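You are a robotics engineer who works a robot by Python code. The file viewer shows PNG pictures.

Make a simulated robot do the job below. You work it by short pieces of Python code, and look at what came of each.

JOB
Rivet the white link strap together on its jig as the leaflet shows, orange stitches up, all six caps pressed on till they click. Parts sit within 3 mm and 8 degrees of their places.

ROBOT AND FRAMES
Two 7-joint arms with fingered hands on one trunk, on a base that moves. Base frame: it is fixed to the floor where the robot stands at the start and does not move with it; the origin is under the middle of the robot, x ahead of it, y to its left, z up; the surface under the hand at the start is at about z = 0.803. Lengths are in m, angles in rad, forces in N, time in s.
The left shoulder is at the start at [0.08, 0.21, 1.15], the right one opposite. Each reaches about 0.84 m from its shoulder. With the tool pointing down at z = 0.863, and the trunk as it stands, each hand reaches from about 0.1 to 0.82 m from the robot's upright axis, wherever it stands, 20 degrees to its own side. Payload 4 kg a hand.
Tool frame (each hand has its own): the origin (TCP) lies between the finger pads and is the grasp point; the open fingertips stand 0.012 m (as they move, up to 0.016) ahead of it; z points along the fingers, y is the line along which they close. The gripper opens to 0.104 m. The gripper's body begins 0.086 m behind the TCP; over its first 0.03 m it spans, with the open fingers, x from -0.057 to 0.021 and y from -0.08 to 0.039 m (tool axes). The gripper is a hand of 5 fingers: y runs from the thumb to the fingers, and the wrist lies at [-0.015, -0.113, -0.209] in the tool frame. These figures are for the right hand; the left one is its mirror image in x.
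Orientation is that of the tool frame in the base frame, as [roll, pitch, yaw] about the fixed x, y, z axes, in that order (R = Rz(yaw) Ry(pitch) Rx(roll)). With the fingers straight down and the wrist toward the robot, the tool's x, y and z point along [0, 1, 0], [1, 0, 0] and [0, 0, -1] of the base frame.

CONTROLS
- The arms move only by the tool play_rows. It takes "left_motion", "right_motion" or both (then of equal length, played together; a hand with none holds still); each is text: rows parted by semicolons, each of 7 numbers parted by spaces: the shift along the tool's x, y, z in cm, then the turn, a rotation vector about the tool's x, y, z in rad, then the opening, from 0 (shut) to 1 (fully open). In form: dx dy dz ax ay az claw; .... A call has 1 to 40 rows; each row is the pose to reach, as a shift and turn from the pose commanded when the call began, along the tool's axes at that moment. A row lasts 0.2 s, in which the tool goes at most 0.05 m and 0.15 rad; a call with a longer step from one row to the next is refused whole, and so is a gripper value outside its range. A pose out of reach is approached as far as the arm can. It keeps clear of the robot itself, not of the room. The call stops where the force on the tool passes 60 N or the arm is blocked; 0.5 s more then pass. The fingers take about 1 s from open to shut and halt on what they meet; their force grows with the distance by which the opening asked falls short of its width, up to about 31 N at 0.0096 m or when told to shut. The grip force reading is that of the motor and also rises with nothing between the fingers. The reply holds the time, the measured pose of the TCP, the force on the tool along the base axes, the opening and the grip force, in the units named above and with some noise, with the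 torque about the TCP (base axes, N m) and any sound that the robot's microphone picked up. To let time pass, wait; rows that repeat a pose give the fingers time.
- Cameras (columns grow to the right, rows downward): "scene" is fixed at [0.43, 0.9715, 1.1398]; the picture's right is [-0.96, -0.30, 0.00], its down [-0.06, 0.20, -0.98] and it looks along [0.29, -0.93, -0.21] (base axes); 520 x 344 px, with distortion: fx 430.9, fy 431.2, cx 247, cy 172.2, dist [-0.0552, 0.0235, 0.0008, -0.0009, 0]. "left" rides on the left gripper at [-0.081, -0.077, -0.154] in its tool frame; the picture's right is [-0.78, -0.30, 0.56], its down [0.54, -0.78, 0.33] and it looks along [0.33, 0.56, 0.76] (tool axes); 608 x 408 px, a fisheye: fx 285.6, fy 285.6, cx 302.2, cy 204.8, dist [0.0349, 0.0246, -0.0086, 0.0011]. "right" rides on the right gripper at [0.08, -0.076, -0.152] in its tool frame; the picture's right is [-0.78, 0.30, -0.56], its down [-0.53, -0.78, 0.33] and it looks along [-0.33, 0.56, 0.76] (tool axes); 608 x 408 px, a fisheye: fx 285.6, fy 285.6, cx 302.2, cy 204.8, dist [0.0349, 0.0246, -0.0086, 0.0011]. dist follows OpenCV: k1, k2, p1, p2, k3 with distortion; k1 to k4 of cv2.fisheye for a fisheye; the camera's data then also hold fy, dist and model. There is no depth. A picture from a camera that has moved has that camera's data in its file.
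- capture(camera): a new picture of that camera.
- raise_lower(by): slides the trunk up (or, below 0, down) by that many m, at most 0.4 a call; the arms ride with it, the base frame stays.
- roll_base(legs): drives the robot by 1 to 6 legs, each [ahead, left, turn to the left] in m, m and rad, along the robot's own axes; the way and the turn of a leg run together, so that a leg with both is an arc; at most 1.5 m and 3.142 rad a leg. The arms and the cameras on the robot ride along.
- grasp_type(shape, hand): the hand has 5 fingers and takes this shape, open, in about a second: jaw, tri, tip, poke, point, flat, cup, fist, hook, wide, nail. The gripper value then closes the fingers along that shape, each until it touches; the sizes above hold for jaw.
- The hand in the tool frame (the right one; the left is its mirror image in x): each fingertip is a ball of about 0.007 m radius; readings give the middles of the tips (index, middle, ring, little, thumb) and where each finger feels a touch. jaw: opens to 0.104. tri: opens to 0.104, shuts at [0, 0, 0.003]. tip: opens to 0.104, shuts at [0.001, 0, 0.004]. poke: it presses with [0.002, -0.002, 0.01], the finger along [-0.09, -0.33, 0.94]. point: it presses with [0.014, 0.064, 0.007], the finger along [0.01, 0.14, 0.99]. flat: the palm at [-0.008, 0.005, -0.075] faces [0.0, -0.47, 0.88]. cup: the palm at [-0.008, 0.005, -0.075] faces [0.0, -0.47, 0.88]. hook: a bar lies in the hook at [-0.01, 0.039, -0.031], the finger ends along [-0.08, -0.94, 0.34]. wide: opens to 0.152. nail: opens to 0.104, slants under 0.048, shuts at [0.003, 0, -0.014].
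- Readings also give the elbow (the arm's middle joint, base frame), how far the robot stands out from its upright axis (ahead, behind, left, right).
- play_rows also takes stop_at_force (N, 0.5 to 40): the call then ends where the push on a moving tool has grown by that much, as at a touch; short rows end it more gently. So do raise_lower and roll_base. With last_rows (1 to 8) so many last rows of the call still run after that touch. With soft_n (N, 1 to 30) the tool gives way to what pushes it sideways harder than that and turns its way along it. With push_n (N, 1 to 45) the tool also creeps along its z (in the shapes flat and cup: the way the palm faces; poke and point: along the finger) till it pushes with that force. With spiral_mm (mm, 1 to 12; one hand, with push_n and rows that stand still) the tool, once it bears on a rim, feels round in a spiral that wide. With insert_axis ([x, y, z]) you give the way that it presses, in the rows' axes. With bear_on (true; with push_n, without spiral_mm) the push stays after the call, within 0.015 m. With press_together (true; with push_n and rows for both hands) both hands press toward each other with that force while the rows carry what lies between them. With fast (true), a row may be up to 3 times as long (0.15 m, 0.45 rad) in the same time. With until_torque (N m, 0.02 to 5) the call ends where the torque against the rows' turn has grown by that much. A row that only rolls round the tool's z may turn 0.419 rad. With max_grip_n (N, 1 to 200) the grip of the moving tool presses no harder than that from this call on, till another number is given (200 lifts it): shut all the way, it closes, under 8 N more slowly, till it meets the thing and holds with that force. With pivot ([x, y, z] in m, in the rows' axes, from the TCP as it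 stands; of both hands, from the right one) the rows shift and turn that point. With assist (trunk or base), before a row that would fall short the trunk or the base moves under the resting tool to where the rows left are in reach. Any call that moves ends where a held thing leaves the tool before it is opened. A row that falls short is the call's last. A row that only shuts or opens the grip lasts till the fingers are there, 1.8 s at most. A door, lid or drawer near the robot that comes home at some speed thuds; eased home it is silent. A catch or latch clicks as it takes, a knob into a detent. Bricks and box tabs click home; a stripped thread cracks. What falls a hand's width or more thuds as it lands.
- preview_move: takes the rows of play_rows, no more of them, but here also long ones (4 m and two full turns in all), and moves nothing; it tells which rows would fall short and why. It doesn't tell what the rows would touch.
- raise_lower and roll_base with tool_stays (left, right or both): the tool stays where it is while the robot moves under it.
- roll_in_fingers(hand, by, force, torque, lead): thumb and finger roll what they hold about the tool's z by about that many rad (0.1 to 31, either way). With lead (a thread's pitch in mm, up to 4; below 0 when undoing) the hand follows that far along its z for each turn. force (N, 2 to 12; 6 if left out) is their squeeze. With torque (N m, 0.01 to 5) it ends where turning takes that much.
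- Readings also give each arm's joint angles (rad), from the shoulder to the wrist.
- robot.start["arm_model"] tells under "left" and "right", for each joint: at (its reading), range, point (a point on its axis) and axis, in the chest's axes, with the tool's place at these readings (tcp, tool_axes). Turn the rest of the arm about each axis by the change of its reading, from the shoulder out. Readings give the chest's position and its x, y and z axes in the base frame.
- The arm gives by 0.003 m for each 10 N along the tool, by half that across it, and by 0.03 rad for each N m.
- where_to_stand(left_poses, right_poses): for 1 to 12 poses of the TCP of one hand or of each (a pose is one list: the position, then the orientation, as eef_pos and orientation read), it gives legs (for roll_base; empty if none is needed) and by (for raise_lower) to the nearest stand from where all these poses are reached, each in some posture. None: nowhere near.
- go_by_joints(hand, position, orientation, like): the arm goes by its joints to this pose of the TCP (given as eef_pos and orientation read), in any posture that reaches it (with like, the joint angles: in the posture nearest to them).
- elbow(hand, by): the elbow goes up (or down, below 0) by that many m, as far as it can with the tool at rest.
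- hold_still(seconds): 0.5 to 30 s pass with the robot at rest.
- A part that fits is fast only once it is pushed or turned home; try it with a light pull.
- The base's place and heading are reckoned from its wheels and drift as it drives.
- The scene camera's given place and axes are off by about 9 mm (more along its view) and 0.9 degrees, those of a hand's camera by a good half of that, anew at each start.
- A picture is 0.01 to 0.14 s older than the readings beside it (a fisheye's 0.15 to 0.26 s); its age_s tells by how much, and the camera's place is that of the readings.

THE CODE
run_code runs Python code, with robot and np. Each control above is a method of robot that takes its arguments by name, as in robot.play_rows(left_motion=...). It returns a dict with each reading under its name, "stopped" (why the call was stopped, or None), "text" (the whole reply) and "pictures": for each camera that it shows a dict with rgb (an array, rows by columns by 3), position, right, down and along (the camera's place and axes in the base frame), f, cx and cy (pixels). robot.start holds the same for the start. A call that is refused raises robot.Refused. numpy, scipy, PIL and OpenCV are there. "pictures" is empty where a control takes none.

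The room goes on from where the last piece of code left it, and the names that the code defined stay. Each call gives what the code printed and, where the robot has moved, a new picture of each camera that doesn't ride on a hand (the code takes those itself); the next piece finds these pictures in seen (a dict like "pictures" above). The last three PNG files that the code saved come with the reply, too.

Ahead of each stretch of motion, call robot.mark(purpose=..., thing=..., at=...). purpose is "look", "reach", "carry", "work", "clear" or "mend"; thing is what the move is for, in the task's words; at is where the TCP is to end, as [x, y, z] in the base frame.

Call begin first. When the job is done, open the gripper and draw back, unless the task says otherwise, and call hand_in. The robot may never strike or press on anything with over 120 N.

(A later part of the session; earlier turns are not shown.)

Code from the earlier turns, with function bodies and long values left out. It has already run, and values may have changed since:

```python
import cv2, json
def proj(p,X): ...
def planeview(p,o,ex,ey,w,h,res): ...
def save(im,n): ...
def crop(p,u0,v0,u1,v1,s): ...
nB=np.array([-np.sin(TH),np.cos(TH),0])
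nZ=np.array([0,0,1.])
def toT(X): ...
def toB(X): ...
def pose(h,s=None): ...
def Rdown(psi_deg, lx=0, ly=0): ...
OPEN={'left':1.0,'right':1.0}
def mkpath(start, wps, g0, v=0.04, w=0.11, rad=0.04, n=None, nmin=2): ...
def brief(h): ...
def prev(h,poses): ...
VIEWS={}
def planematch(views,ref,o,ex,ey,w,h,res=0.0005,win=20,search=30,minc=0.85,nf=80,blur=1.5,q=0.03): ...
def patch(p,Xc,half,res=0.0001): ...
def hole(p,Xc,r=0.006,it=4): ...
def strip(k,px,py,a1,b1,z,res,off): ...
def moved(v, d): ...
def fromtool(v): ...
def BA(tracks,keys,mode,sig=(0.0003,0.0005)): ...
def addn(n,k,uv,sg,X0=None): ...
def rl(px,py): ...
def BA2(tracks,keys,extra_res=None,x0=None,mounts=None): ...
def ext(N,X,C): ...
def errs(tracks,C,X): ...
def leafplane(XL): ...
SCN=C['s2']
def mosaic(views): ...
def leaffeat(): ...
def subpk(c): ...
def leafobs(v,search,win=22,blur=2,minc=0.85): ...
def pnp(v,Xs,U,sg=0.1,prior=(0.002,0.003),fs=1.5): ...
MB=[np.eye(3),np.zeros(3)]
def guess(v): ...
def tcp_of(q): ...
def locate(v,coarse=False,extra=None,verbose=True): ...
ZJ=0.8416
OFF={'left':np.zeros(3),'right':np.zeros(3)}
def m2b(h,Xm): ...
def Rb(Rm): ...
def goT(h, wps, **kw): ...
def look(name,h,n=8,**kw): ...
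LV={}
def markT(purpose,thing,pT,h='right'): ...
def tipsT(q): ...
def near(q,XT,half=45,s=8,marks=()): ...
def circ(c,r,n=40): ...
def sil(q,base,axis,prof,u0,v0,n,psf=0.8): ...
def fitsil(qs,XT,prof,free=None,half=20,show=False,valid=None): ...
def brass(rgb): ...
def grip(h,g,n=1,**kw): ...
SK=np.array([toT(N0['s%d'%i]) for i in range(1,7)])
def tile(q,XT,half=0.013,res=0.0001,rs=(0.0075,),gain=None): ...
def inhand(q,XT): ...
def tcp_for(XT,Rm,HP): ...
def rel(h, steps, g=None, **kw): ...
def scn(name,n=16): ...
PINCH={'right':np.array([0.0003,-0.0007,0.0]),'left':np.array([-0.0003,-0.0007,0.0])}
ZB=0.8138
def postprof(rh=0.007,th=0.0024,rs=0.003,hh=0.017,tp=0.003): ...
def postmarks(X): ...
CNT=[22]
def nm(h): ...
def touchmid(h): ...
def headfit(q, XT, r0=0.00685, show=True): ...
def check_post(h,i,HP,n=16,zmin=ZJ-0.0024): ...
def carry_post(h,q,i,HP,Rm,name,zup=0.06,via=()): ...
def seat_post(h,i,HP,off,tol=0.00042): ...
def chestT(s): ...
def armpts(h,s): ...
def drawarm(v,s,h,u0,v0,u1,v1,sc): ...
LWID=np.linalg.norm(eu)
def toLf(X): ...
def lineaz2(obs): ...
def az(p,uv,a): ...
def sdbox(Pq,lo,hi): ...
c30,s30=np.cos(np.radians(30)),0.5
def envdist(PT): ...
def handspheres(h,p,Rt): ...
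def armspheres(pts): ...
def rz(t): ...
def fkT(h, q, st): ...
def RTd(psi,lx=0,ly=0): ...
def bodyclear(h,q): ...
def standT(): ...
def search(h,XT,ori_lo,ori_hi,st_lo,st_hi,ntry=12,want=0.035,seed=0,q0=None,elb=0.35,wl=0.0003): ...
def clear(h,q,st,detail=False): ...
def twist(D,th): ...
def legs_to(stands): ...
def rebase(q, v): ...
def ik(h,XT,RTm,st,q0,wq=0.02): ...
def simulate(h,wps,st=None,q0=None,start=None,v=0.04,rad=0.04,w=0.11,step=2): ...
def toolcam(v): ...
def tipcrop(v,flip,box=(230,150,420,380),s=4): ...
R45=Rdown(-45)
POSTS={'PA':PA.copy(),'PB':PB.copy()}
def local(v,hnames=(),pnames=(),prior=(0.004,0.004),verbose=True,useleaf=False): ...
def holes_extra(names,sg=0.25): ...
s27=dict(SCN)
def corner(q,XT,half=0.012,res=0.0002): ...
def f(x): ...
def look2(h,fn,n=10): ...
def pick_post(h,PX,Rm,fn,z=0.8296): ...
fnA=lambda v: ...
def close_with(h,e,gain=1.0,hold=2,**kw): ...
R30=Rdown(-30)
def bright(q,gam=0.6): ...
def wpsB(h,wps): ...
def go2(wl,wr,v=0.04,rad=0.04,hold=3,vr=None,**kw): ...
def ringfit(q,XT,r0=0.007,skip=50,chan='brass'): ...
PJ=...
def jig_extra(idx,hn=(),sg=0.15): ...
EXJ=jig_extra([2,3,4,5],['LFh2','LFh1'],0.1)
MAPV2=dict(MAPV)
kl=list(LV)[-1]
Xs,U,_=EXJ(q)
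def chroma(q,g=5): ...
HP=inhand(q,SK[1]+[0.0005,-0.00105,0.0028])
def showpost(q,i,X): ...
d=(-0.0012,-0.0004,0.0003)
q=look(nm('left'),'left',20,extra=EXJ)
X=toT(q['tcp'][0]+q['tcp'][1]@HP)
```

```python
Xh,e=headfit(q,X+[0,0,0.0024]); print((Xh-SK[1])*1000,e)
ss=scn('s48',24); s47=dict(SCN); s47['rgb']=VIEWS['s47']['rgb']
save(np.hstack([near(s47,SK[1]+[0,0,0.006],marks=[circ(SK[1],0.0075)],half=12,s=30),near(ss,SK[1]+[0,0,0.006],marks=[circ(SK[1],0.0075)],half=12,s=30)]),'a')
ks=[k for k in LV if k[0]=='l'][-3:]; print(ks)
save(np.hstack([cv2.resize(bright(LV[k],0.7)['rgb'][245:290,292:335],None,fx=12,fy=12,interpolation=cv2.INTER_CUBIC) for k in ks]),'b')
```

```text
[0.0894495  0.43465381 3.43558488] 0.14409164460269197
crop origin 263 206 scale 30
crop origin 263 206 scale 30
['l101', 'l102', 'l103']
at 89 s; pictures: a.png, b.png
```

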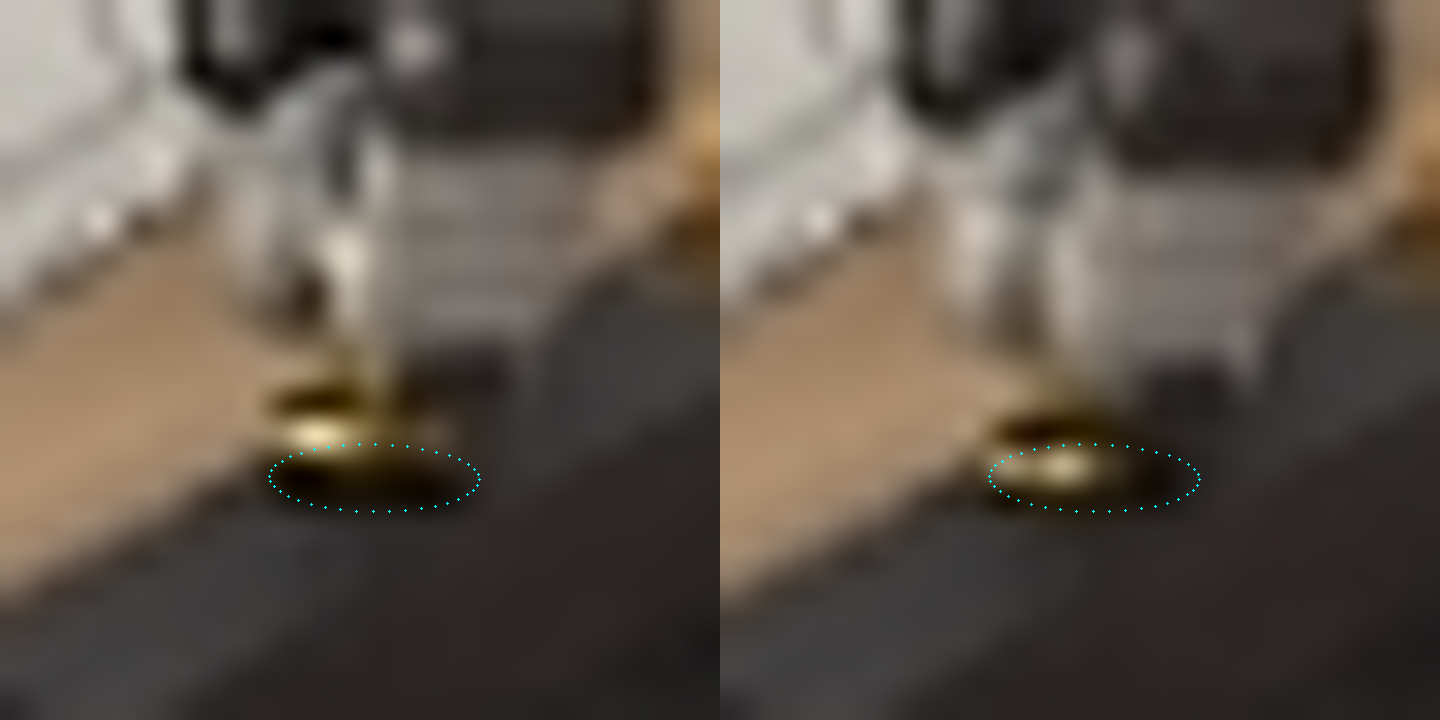

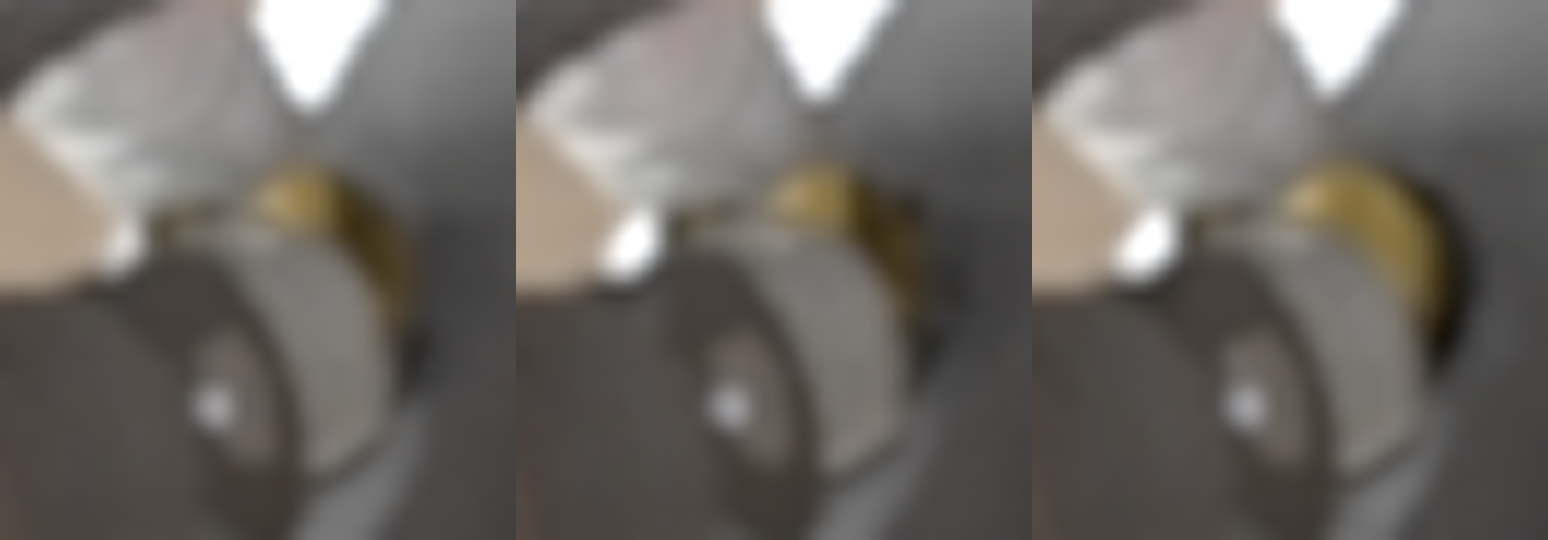

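```python
d=np.array([-0.0004,-0.0006,0])
rel('left',[tuple(d),tuple(d),tuple(d+[0,0,-0.001]),tuple(d+[0,0,-0.002]),tuple(d+[0,0,-0.0028]),tuple(d+[0,0,-0.0028]),tuple(d+[0,0,-0.0028]),tuple(d+[0,0,-0.0028])])
q=look(nm('left'),'left',20,extra=EXJ); X=toT(q['tcp'][0]+q['tcp'][1]@HP); print((X-SK[1])*1000); showpost(q,1,X)
Xh,e=headfit(q,[X[0],X[1],ZJ-0.0003]); print((Xh-SK[1])*1000,e)
ss=scn('s49',24); save(near(ss,SK[1]+[0,0,0.006],marks=[circ(SK[1],0.0075)],half=12,s=30),'a')
```

```text
> left_mean force: [-0.09, 0.17, 0.14]
  > left_touch: [[-0.0006, 0.0018, 0.0041], -, -, -, [0.0006, -0.0024, 0.0029]]
  > right_mean force: [0.48, 0.03, 0.11]
  > left joints allow a turn about the tool's z of: [3.84, -0.524]
left T [0.6005 0.2452 0.8554] F [-0.1, 0.1, -0.7] gap 0.0002 grip 4.0 q [0.419, 0.866, -1.306, 1.806, 0.279, -1.667, 1.108] t 90.2 chest z 1.1486
loc n=41 med 0.06 px; tcp T [0.6025 0.2539 0.8561] vs reading mm [-1.1  0.3 -0.8] rot mrad [ 0.4 -1.9  6. ] sd mm 0.16
[ 0.0309318   0.19122662 -1.51825277]
[ 1.03819875 -0.23216943 -0.33139044] 0.11040592836777209
crop origin 263 206 scale 30
at 90 s; pictures: scene, b.png, a.png
```

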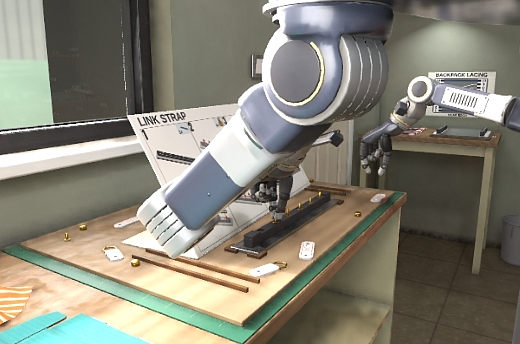

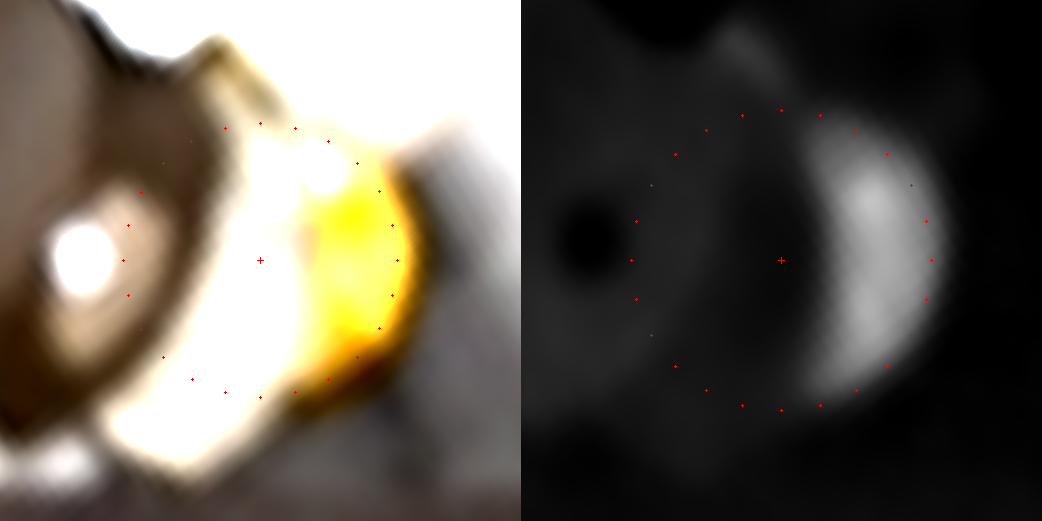

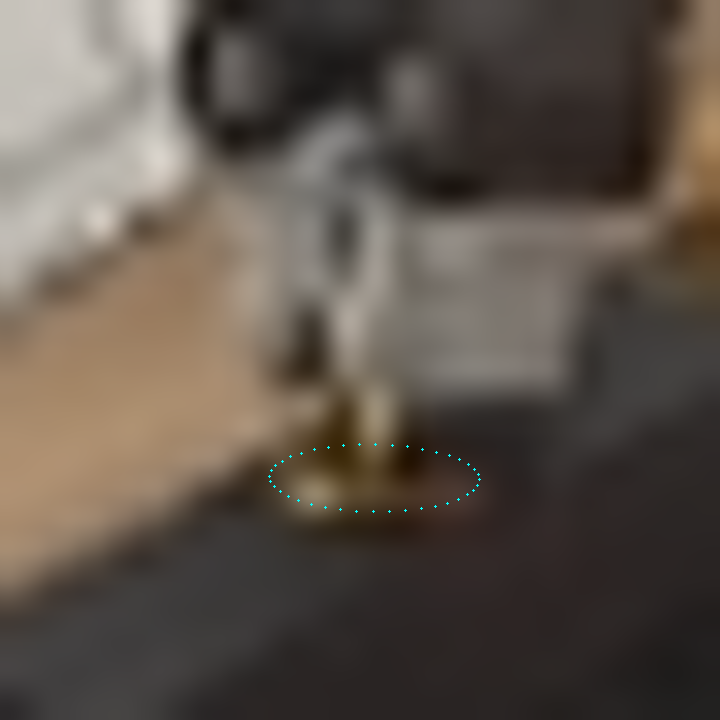

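```python
p0=toT(q['tcp'][0]); markT('clear','fifth post',p0+[0,0,0.03],'left')
rel('left',[(0,0,-0.0007,0),(0,0,-0.0007,0.17),(0,0,-0.0007,0.17)])
PB=POSTS['PB']; t=tcp_for([PB[0],PB[1],0.856],R45,PINCH['left']); OFF['left']=toB([-0.003,0.0005,-0.0015])
markT('reach','sixth post',t-[0,0,0.027],'left')
wp=[(p0+[0,0,0.05],R30,0.17),([0.595,0.36,0.915],R30,0.17),([0.635,0.53,0.915],Rdown(-38),0.17),([0.80,0.60,0.905],R45,0.17),(t+[-0.02,0.015,0.015],R45,0.17),(t,R45,0.17)]
simulate('left',wp,rad=0.08,step=2)
ps=mkpath(pose('left'),wpsB('left',wp),0.17,0.04,0.11,0.08); print(prev('left',ps)[:60])
```

```text
> left_mean force: [-0.15, 0.25, -0.24]
  > right_mean force: [-0.31, -0.03, -0.07]
  > left joints allow a turn about the tool's z of: [3.84, -0.524]
left T [0.6004 0.2449 0.8549] F [0.3, 0.7, 0.8] gap 0.0158 grip 0.0 q [0.417, 0.864, -1.306, 1.805, 0.278, -1.667, 1.11] t 92.1 chest z 1.1486
0 [0.602 0.254 0.866] e 0.0000 0.068 hand10-panel (table 0.074) [ 0.41  0.88 -1.29  1.81  0.29 -1.69  1.11]
2 [0.601 0.275 0.907] e 0.0000 0.088 hand10-panel (table 0.093) [ 0.43  0.94 -1.21  1.91  0.38 -1.81  1.08]
4 [0.598 0.35  0.913] e 0.0000 0.076 arm5-table (table 0.076) [ 0.7   0.86 -1.27  2.15  0.4  -1.86  1.  ]
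6 [0.61  0.424 0.915] e 0.0000 0.062 arm5-table (table 0.062) [ 1.1   0.8  -1.33  2.31  0.51 -1.78  0.75]
8 [0.632 0.493 0.915] e 0.0000 0.054 arm5-table (table 0.054) [ 1.51  0.76 -1.33  2.34  0.72 -1.66  0.39]
10 [0.677 0.544 0.912] e 0.0000 0.058 hand8-panel (table 0.060) [ 1.66  0.79 -1.24  2.18  0.92 -1.56  0.09]
12 [0.743 0.575 0.908] e 0.0000 0.076 hand5-panel (table 0.079) [ 1.6   0.89 -1.14  1.9   1.05 -1.47 -0.13]
14 [0.811 0.582 0.9  ] e 0.0000 0.100 hand5-panel (table 0.101) [ 1.45  0.98 -1.08  1.6   1.12 -1.37 -0.29]
16 [0.878 0.56  0.887] e 0.0000 0.076 hand14-panel (table 0.095) [ 1.24  1.07 -1.05  1.3   1.14 -1.26 -0.36]
18 [0.943 0.526 0.87 ] e 0.0000 0.015 hand7-sill (table 0.078) [ 1.    1.16 -1.01  0.92  1.18 -1.13 -0.46]
20 [0.965 0.511 0.856] e 0.0000 0.004 hand4-sill (table 0.064) [ 0.9   1.19 -0.99  0.75  1.2  -1.08 -0.53]
every row is in reach
left fingertips at the last pose, as n
at 92 s; pictures: scene
```

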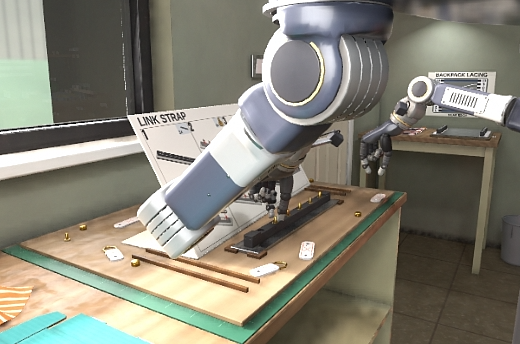

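```python
rows=[]
l38=LV['l38']
for qq in [LV['l43'],l38,LV['l41'],s27]:
    im=planeview(qq,toB([1.03,0.50,1.03]),-nB,-nZ,0.1,0.26,0.0004).copy()
    for z in np.arange(0.78,1.03,0.01):
        r=int(round((1.03-z)/0.0004)); cv2.line(im,(0,r),(10,r),(255,0,0),1); cv2.putText(im,'%.2f'%z,(12,r+4),0,0.35,(255,0,0),1)
    rows.append(im); print(toT(qq['position']))
save(np.hstack(rows),'a')
```

```text
[0.80884799 0.5367127  1.02540615]
[0.80806177 0.53213946 0.99112458]
[0.61192227 0.59807721 1.24330203]
[0.19108019 1.03989944 1.13950155]
at 92 s; pictures: a.png
```

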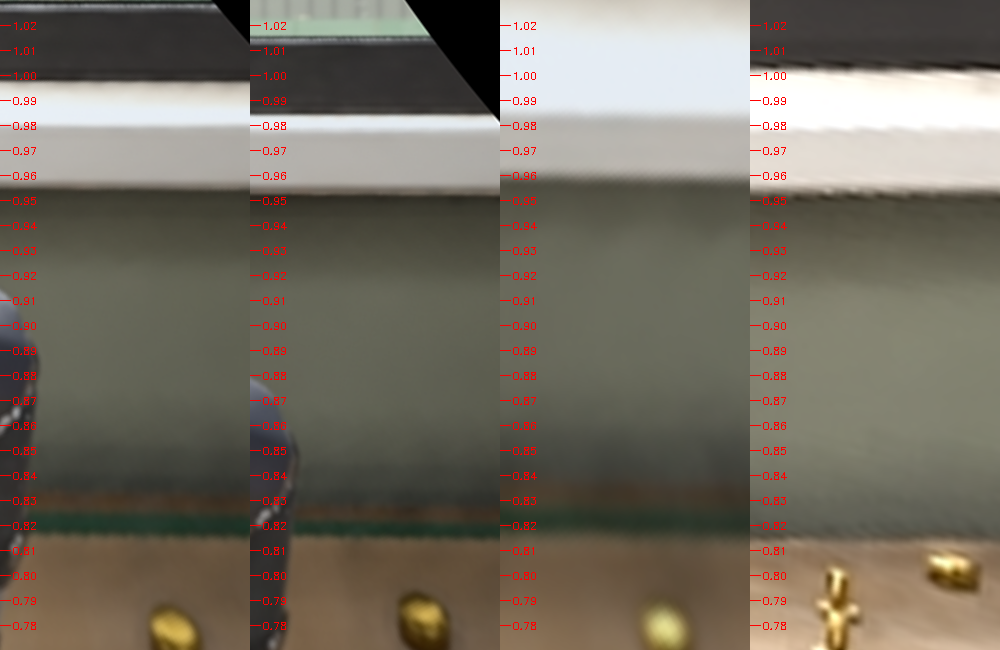

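```python
def envdist(PT):
    L=toLf(PT); s=L[:,1]*s30+L[:,2]*c30; n=L[:,1]*c30-L[:,2]*s30
    panel=sdbox(np.c_[L[:,0],s,n],[-0.002,0,-0.001],[LWID+0.002,0.301,0.005])
    nb=((L[:,1]-0.1785)+0.273*L[:,2])/np.hypot(1,0.273)
    d2=np.maximum(nb,-n); apex=np.hypot(L[:,1]-0.121,L[:,2]-0.21); d2=np.where((L[:,2]>0.21),np.maximum(d2,apex*0.9),d2)
    du=np.abs(L[:,0]-LWID/2)-(LWID/2-0.122); rib=np.hypot(np.maximum(d2,0),np.maximum(du,0))+np.minimum(np.maximum(d2,du),0)
    sh=0.017*(PT[:,1]-0.45); Q=PT.copy(); Q[:,0]-=sh
    sill=sdbox(Q,[1.037,-0.1,0.948],[1.2,1.4,0.98]); wall=1.062-Q[:,0]
    table=sdbox(PT,[0.44,-0.295,0.0],[1.2,1.8,0.815])
    jig=sdbox(PT,[0.585,-0.035,0.8],[0.617,0.37,0.857])
    return np.stack([panel,rib,sill,wall,table,jig],1)
goT('left',wp,rad=0.08,hold=3)
fnB=lambda v: local(v,['T2h','LB1h1','LB1h2','LB2h1'],[],prior=(0.003,0.003))
q=look2('left',fnB); PB=fitsil(q,PB,postprof()); print(PB,tipsT(q))
save(crop(q,0,0,608,408,2),'a'); save(near(q,PB,marks=postmarks(PB)+[tipsT(q)],half=40,s=10),'b')
ss=scn('s50',24); save(near(ss,(SK[1]+SK[2])/2+[0,0,0.006],marks=postmarks(SK[1]-[0,0,0.0027])+postmarks(PJ[2]-[0,0,0.0024]),half=18,s=26),'c')
```

```text
> left_mean force: [0.1, 0.01, -0.17]
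  > right_mean force: [-0.06, 0.03, -0.53]
  > left joints allow a turn about the tool's z of: [0.524, -1.92]
left T [0.9673 0.5012 0.8551] F [0.6, 0.8, -0.1] gap 0.0159 grip 0.0 q [0.901, 1.192, -0.976, 0.754, 1.19, -1.084, -0.525] t 97.4 chest z 1.1492
local n=4 [0.03 0.05 0.01 0.02] tcp T [0.9639 0.5145 0.855 ] vs reading mm [-3.7  1.1 -1.6] rot [0.1 0.9 2.9]
[0.96393759 0.51131746 0.8138    ] [[0.97569978 0.50389771 0.85006903]
 [0.95187278 0.52544057 0.85151042]]
crop origin 295 226 scale 10
crop origin 263 197 scale 26
at 97 s; pictures: scene, a.png, b.png, c.png
```

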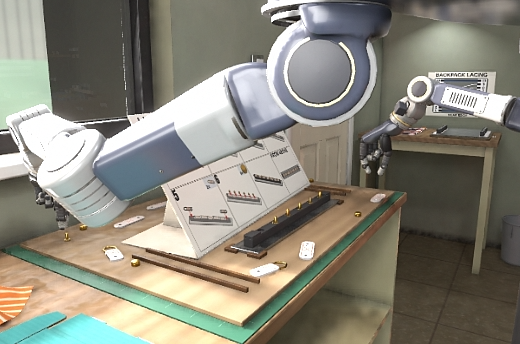

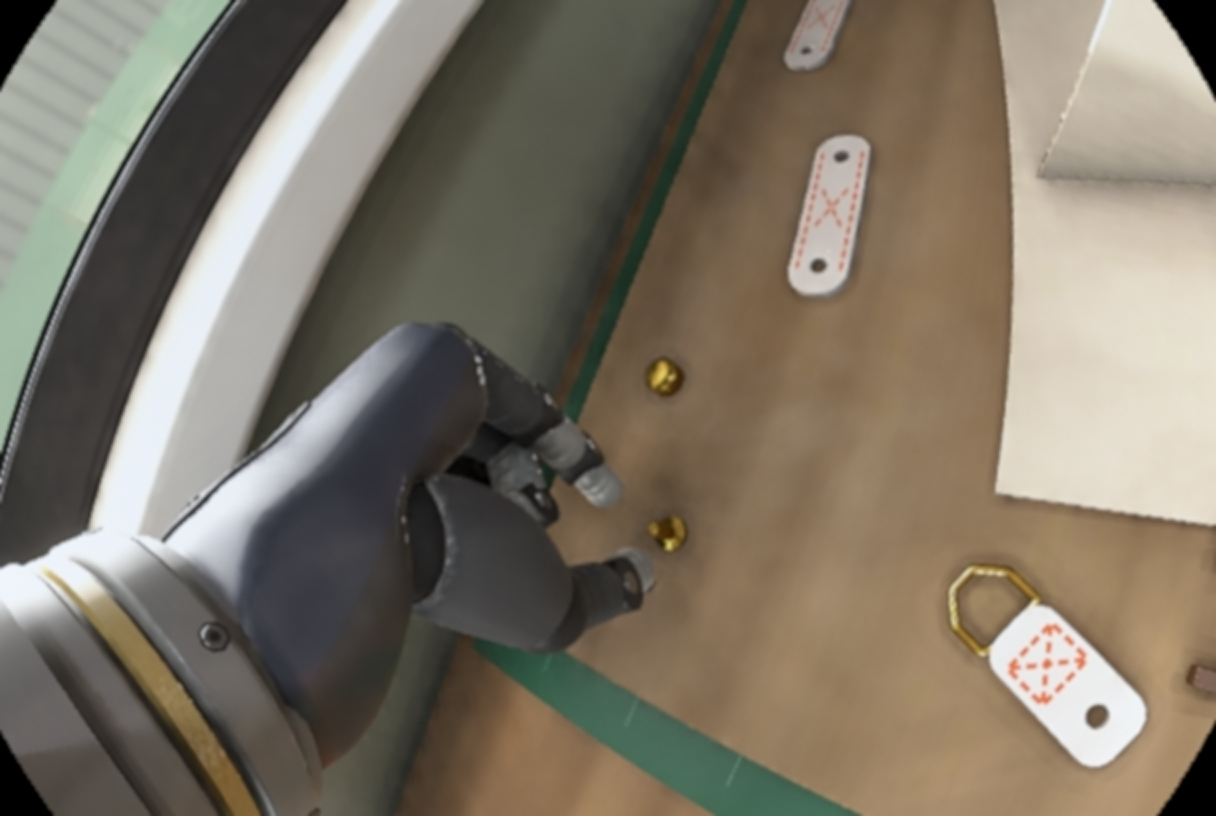

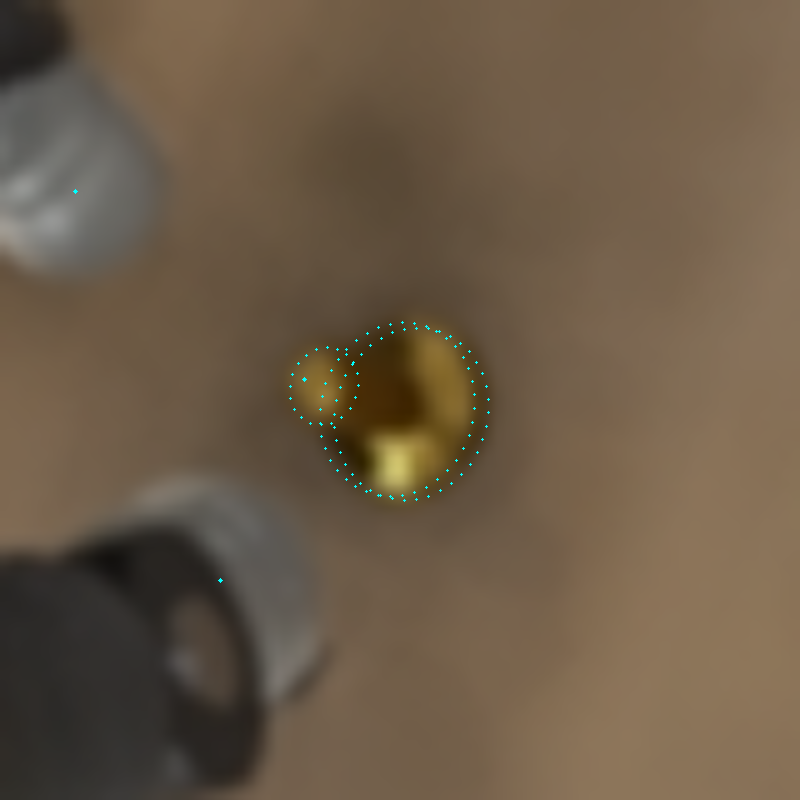

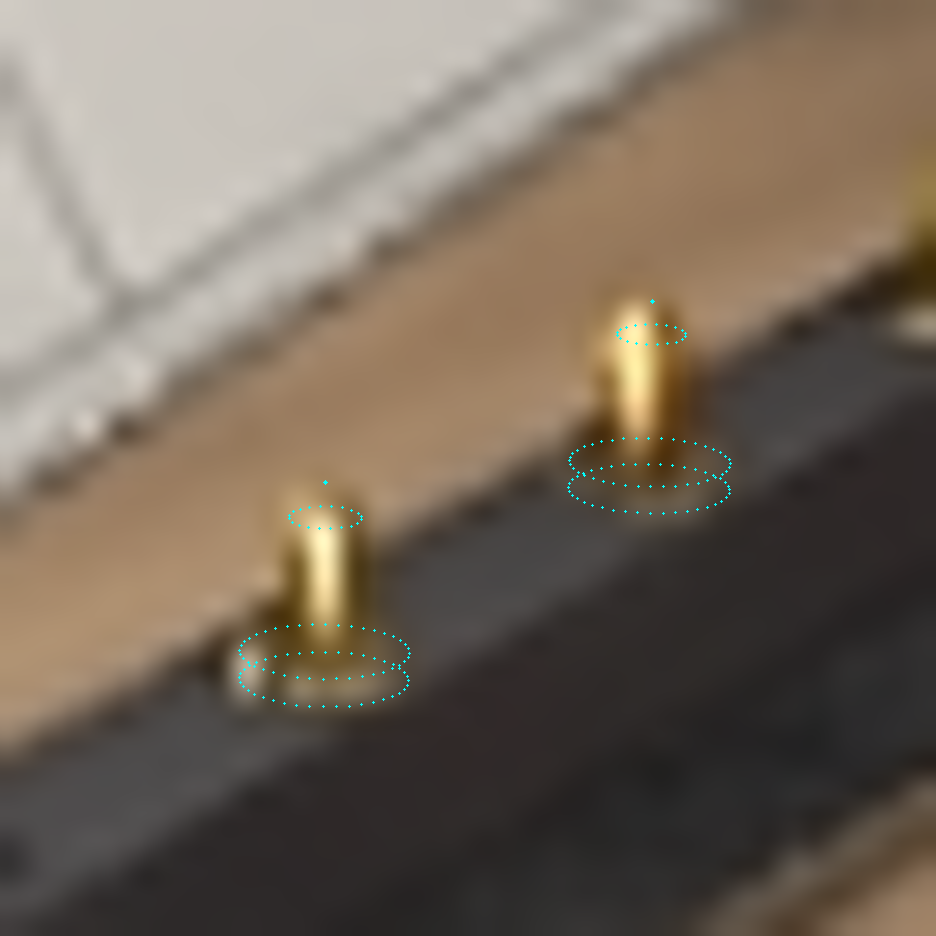

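```python
q,X,e=pick_post('left',PB,R45,fnB,z=0.8288)
ss=scn('s51',16); save(near(ss,X+[0,0,0.008],marks=postmarks(X)+[tipsT(q)],half=18,s=26),'c')
if np.linalg.norm(e)<0.0035 and np.linalg.norm(X-PB)<0.0015:
    close_with('left',e,max_grip_n=5); q=look2('left',fnB,20); tm=touchmid('left'); print(tm)
    p,Rt=q['tcp']; tm=tm.mean(0); Xg=toT(p+Rt@np.array([tm[0],tm[1],0])); Xg[2]=ZB+0.0024
    Xh,e2=headfit(q,Xg); print(Xg,Xh,e2)
    save(near(bright(q),Xg+[0,0,0.005],marks=postmarks(Xg-[0,0,0.0024])+[tipsT(q)],half=24,s=16),'b')
```

```text
> left_mean force: [0.06, -0.39, -0.12]
  > right_mean force: [0.36, 0.02, 0.11]
  > left joints allow a turn about the tool's z of: [0.349, -1.92]
left T [0.9671 0.4963 0.8293] F [-0.2, -0.6, -0.1] gap 0.0159 grip 0.0 q [0.88, 1.162, -0.993, 0.703, 1.21, -1.03, -0.571] t 99.1 chest z 1.1496
local n=3 [0.01 0.11 0.11] tcp T [0.964  0.5104 0.8279] vs reading mm [-3.6  1.9 -2.9] rot [ 0.4  0.7 -1.2]
post [0.96379507 0.51113961 0.8138    ] err mm [0.6 0.9 0.9]
crop origin 281 234 scale 13
crop origin 47 217 scale 26
  > left_mean force: [-0.2, -0.11, 0.37]
  > left_touch: [[-0.0011, -0.0012, 0.0042], -, -, -, [-0.0006, -0.0062, 0.0028]]
  > right_mean force: [0.07, -0.17, -0.25]
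  > left joints allow a turn about the tool's z of: [0.349, -1.92]
left T [0.9672 0.4985 0.83  ] F [-0.9, 0.5, 0.4] gap 0.0 grip 5.2 q [0.883, 1.164, -0.991, 0.705, 1.21, -1.033, -0.571] t 100.9 chest z 1.1496
[[-0.0026, 0.0036, 0.004], [0.0002, -0.0132, 0.0028]]
local n=3 [0.02 0.13 0.12] tcp T [0.9641 0.5118 0.8295] vs reading mm [-3.5  1.1 -2.1] rot [ 0.3  0.7 -0.7]
[[-0.0011 -0.0012  0.0042]
 [-0.0006 -0.0062  0.0028]]
[0.96084532 0.51376911 0.8162    ] [0.96017993 0.51470829 0.8162    ] 0.14438183686056646
crop origin 290 243 scale 16
at 101 s; pictures: scene, a.png, c.png, b.png
```

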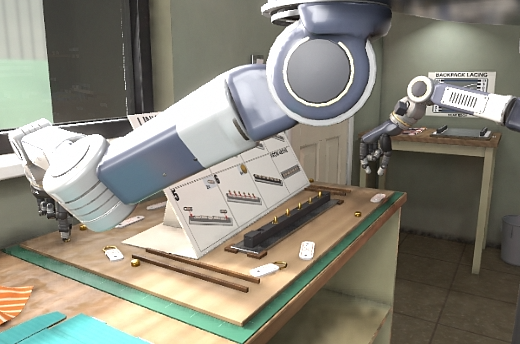

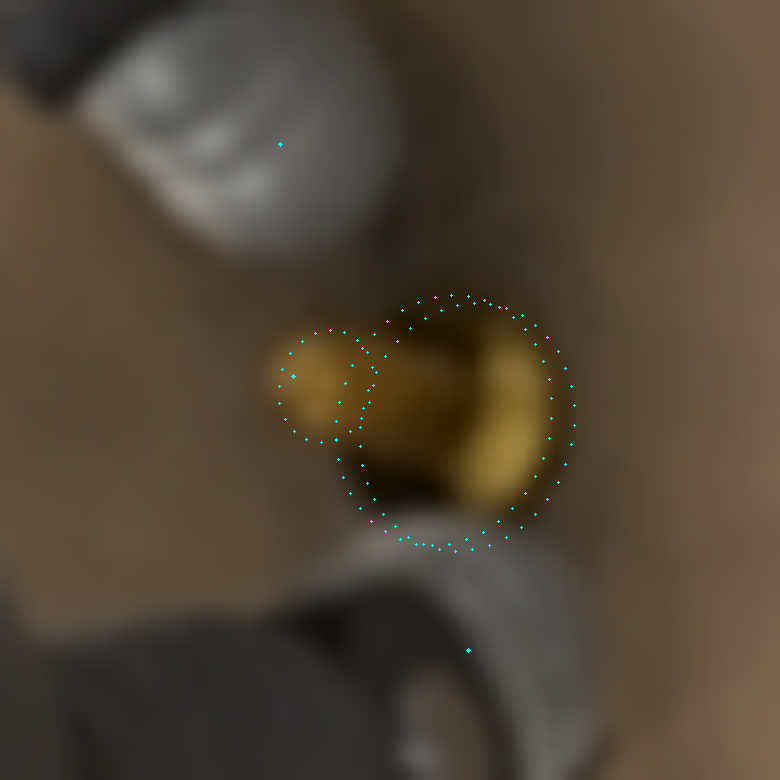

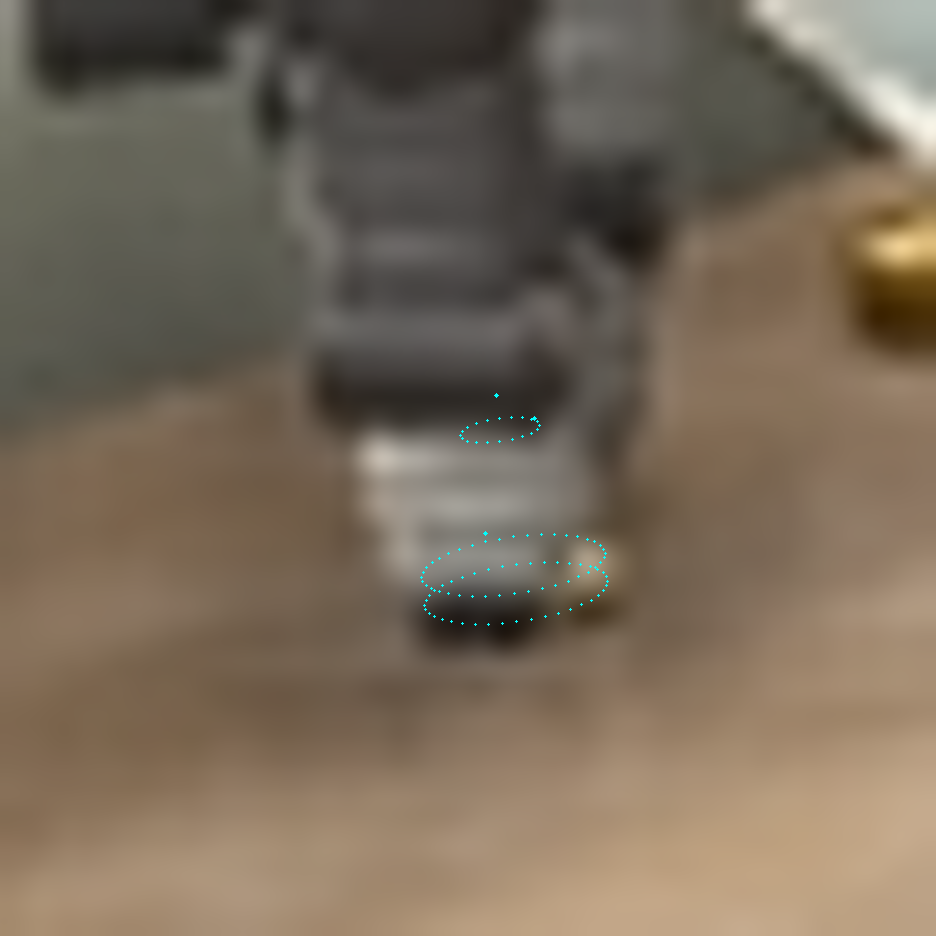

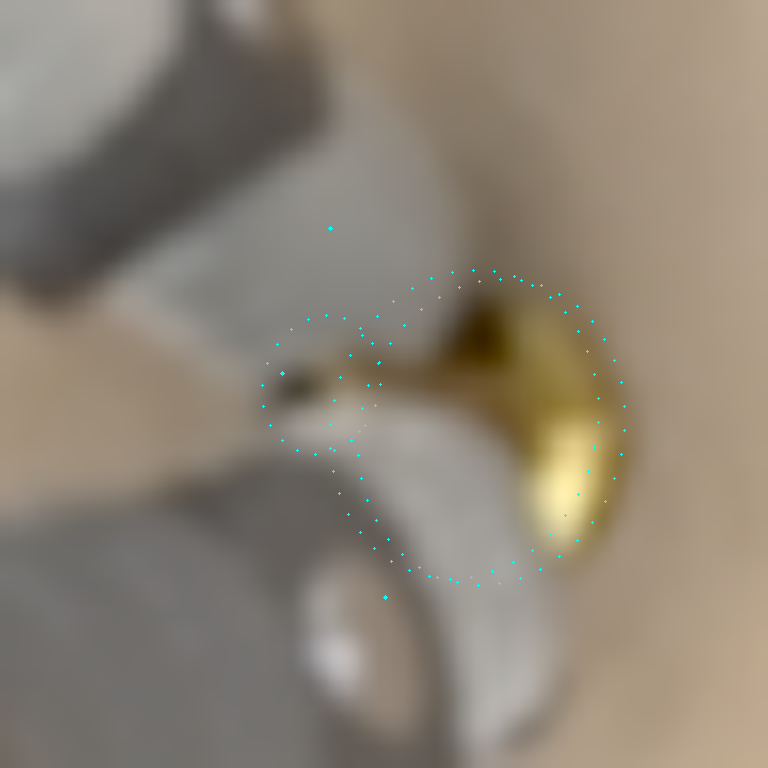

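```python
HP=inhand(q,Xh-[0,0,0.0024]); print(HP); p0=toT(q['tcp'][0]); OFF['left']=toB([-0.0012,-0.0003,-0.0008])
t=tcp_for([SK[0,0],SK[0,1],ZJ+0.0035],R30,HP)
wp=[(p0+[-0.008,0.008,0.045],R45,0),([0.80,0.60,0.905],R45,0),([0.63,0.53,0.91],Rdown(-38),0),(t+[-0.006,0.025,0.045],R30,0),(t+[0,0,0.02],R30,0),(t,R30,0)]
markT('carry','sixth post to recess 1',t-[0,0,0.006],'left')
goT('left',wp,rad=0.08,hold=3)
q=look(nm('left'),'left',20,extra=EXJ); X_,r,e=ringfit(q,SK[1]-[0,0,0.0003]); print('post 2',(X_-SK[1])*1000,r,e); PJ[1]=X_
X=toT(q['tcp'][0]+q['tcp'][1]@HP); print((X-SK[0])*1000,touchmid('left')); showpost(q,0,X)
Xh,e=headfit(q,X+[0,0,0.0024]); print((Xh-SK[0])*1000,e)
save(tile(q,SK[1],half=0.015,res=0.00006,rs=(0.007,)),'a')
ss=scn('s52',24); save(near(ss,X+[0,0,0.004],marks=postmarks(X)+[circ(SK[0],0.0075)],half=14,s=28),'c')
```

```text
[-0.00062232 -0.0047355   0.01568612]
  > left_mean force: [-0.17, 0.14, -0.09]
  > left_touch: [[-0.0008, -0.0005, 0.0038], -, -, -, [-0.0007, -0.0073, 0.0029]]
  > right_mean force: [0.11, 0.0, -0.01]
  > left joints allow a turn about the tool's z of: [4.014, -0.524]
left T [0.6067 0.3062 0.859 ] F [0.3, 0.8, 0.1] gap 0.0 grip 5.1 q [0.672, 0.757, -1.365, 2.0, 0.251, -1.684, 0.984] t 106.2 chest z 1.1474
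loc n=36 med 0.09 px; tcp T [0.6063 0.3141 0.8592] vs reading mm [-2.8 -0.5 -1.3] rot mrad [-2.7 -1.1  2.6] sd mm 0.15
post 2 [ 0.27560079 -0.42822058 -0.3       ] 0.0071463959190754545 0.13612362967727004
[-0.49669571  0.578215    1.90586149] [[-0.0008 -0.0005  0.0038]
 [-0.0007 -0.0073  0.0029]]
[-1.24233877  0.47508489  4.30586149] 0.2168999902586683
crop origin 246 212 scale 28
at 106 s; pictures: scene, b.png, a.png, c.png
```

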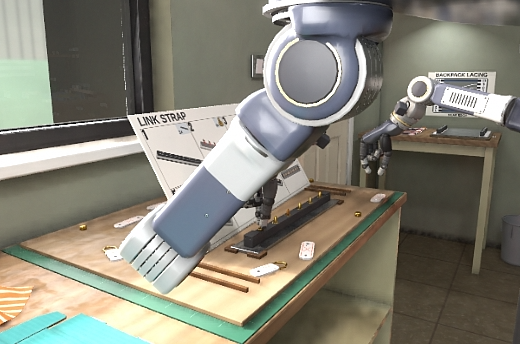

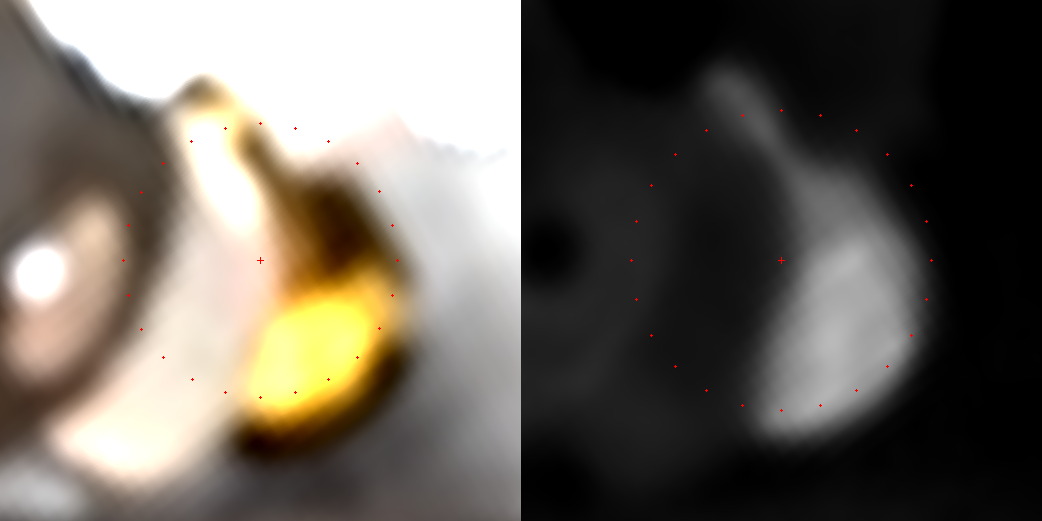

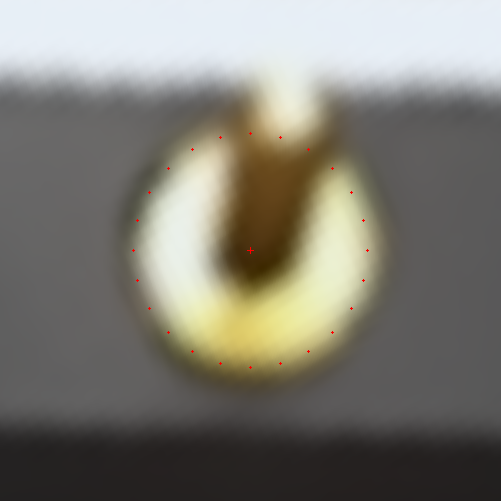

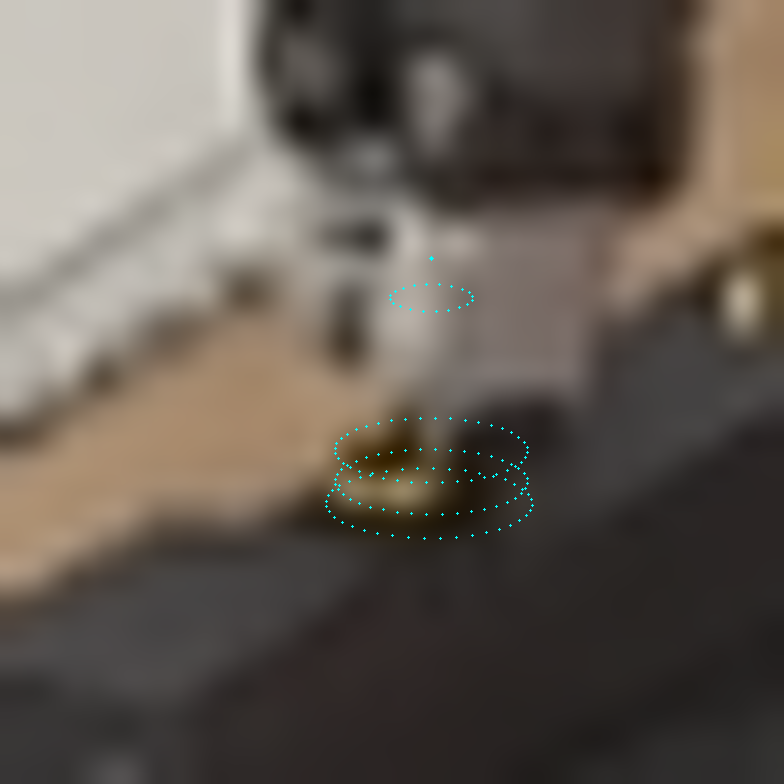

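```python
import inspect
print(OFF, MB, OPEN)
brief('left'); brief('right')
```

```text
{'left': array([-0.00282936,  0.00013936, -0.00128119]), 'right': array([-2.92019516e-05, -1.65993985e-05, -1.09414544e-03])} [array([[ 0.99994536, -0.01045333,  0.        ],
       [ 0.01045333,  0.99994536,  0.        ],
       [ 0.        ,  0.        ,  1.        ]]), array([0.0060171, 0.0006691, 0.0015   ])] {'left': 0.0, 'right': 0.17}
left T [0.6067 0.3062 0.859 ] F [0.3, 0.8, 0.1] gap 0.0 grip 5.1 q [0.672, 0.757, -1.365, 2.0, 0.251, -1.684, 0.984] t 106.2 chest z 1.1474
right T [ 0.4752 -0.0935  0.9041] F [-0.4, -0.5, -0.8] gap 0.0177 grip 0.0 q [0.997, 1.25, -1.278, 1.346, 1.358, -1.143, -0.281] t 106.2 chest z 1.1474
at 106 s; pictures: none, as the robot has not moved
```

```python
markT('carry','post',[0.6074,0.3136,0.8555],'left')
r=rel('left',[(0.0010,-0.0005,-0.0006)]*4)
q=look(nm('left'),'left',20,extra=EXJ)
Xc=toT(q['tcp'][0]+q['tcp'][1]@HP); print('carried',Xc,(Xc[:2]-SK[0,:2])*1000)
X,e=headfit(q,Xc+[0,0,0.0024]); print('seen',X,(X[:2]-SK[0,:2])*1000,e)
showpost(q,0,Xc)
```

```text
  > left_mean force: [-0.51, -0.24, -0.25]
  > left_touch: [[-0.0016, -0.0015, 0.0036], -, -, -, [-0.0007, -0.007, 0.0044]]
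  > right_mean force: [0.23, -0.29, -0.02]
  > left joints allow a turn about the tool's z of: [4.014, -0.524]
left T [0.6078 0.3059 0.8569] F [0.2, -1.1, -0.6] gap 0.0 grip 5.0 q [0.67, 0.757, -1.365, 1.997, 0.246, -1.686, 0.984] t 107.1 chest z 1.1474
loc n=34 med 0.09 px; tcp T [0.6083 0.3149 0.8578] vs reading mm [-1.9  0.6 -0.7] rot mrad [-3.7 -4.6  5.7] sd mm 0.13
carried [0.60394194 0.31668396 0.84204619] [1.49658764 1.46491596]
seen [0.60338684 0.31630622 0.84444619] [0.94148924 1.0871723 ] 0.2059702578212732
at 107 s; pictures: scene, b.png
```

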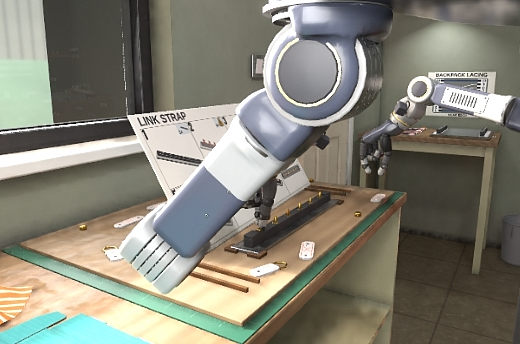

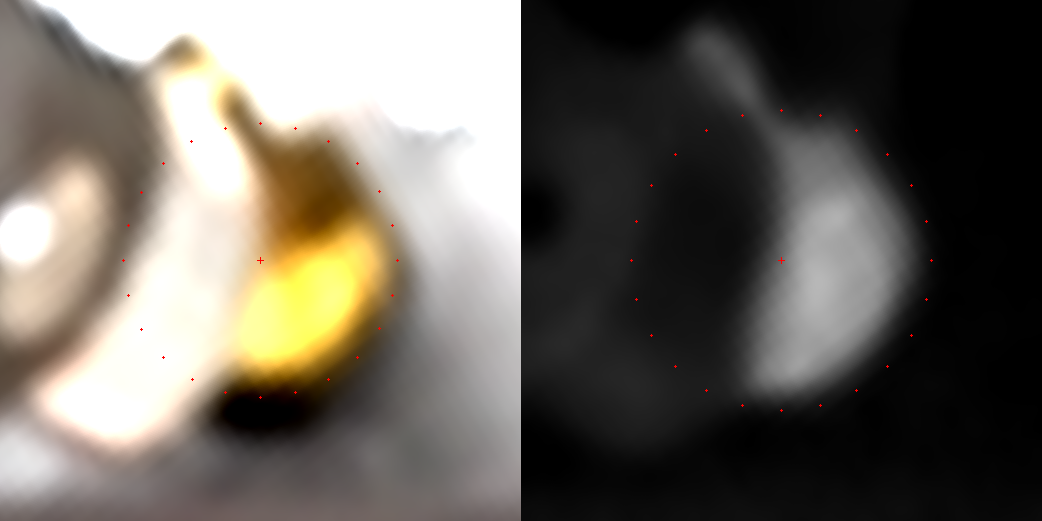

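```python
q=look(nm('left'),'left',20,extra=EXJ)
Xc=toT(q['tcp'][0]+q['tcp'][1]@HP); print('carried',Xc,(Xc[:2]-SK[0,:2])*1000)
X,e=headfit(q,Xc+[0,0,0.0024]); print('seen',X,(X[:2]-SK[0,:2])*1000,e)
save(near(q,SK[0],half=30,s=14,marks=[circ(np.r_[SK[0,:2],ZJ],0.0075)]),'a')
s=scn(nm('scene'),24)
save(near(s,SK[0]+[0,0,0.005],half=18,s=22,marks=[circ(np.r_[SK[0,:2],ZJ],0.0075)]),'b')
print(SK)
```

```text
loc n=34 med 0.09 px; tcp T [0.6083 0.3149 0.8578] vs reading mm [-1.9  0.6 -0.6] rot mrad [-3.7 -4.6  5.7] sd mm 0.13
carried [0.60394113 0.31668288 0.84204868] [1.49577624 1.46383346]
seen [0.60346474 0.31628311 0.84444868] [1.01938603 1.06406548] 0.21133522972742902
crop origin 293 240 scale 14
crop origin 242 209 scale 22
[[0.60244535 0.31521904 0.84161808]
 [0.60130054 0.25564465 0.84163139]
 [0.60009795 0.19605212 0.84164755]
 [0.59888059 0.13633158 0.84166423]
 [0.59765198 0.07659686 0.84167995]
 [0.59646587 0.01695339 0.84169094]]
at 107 s; pictures: a.png, b.png
```

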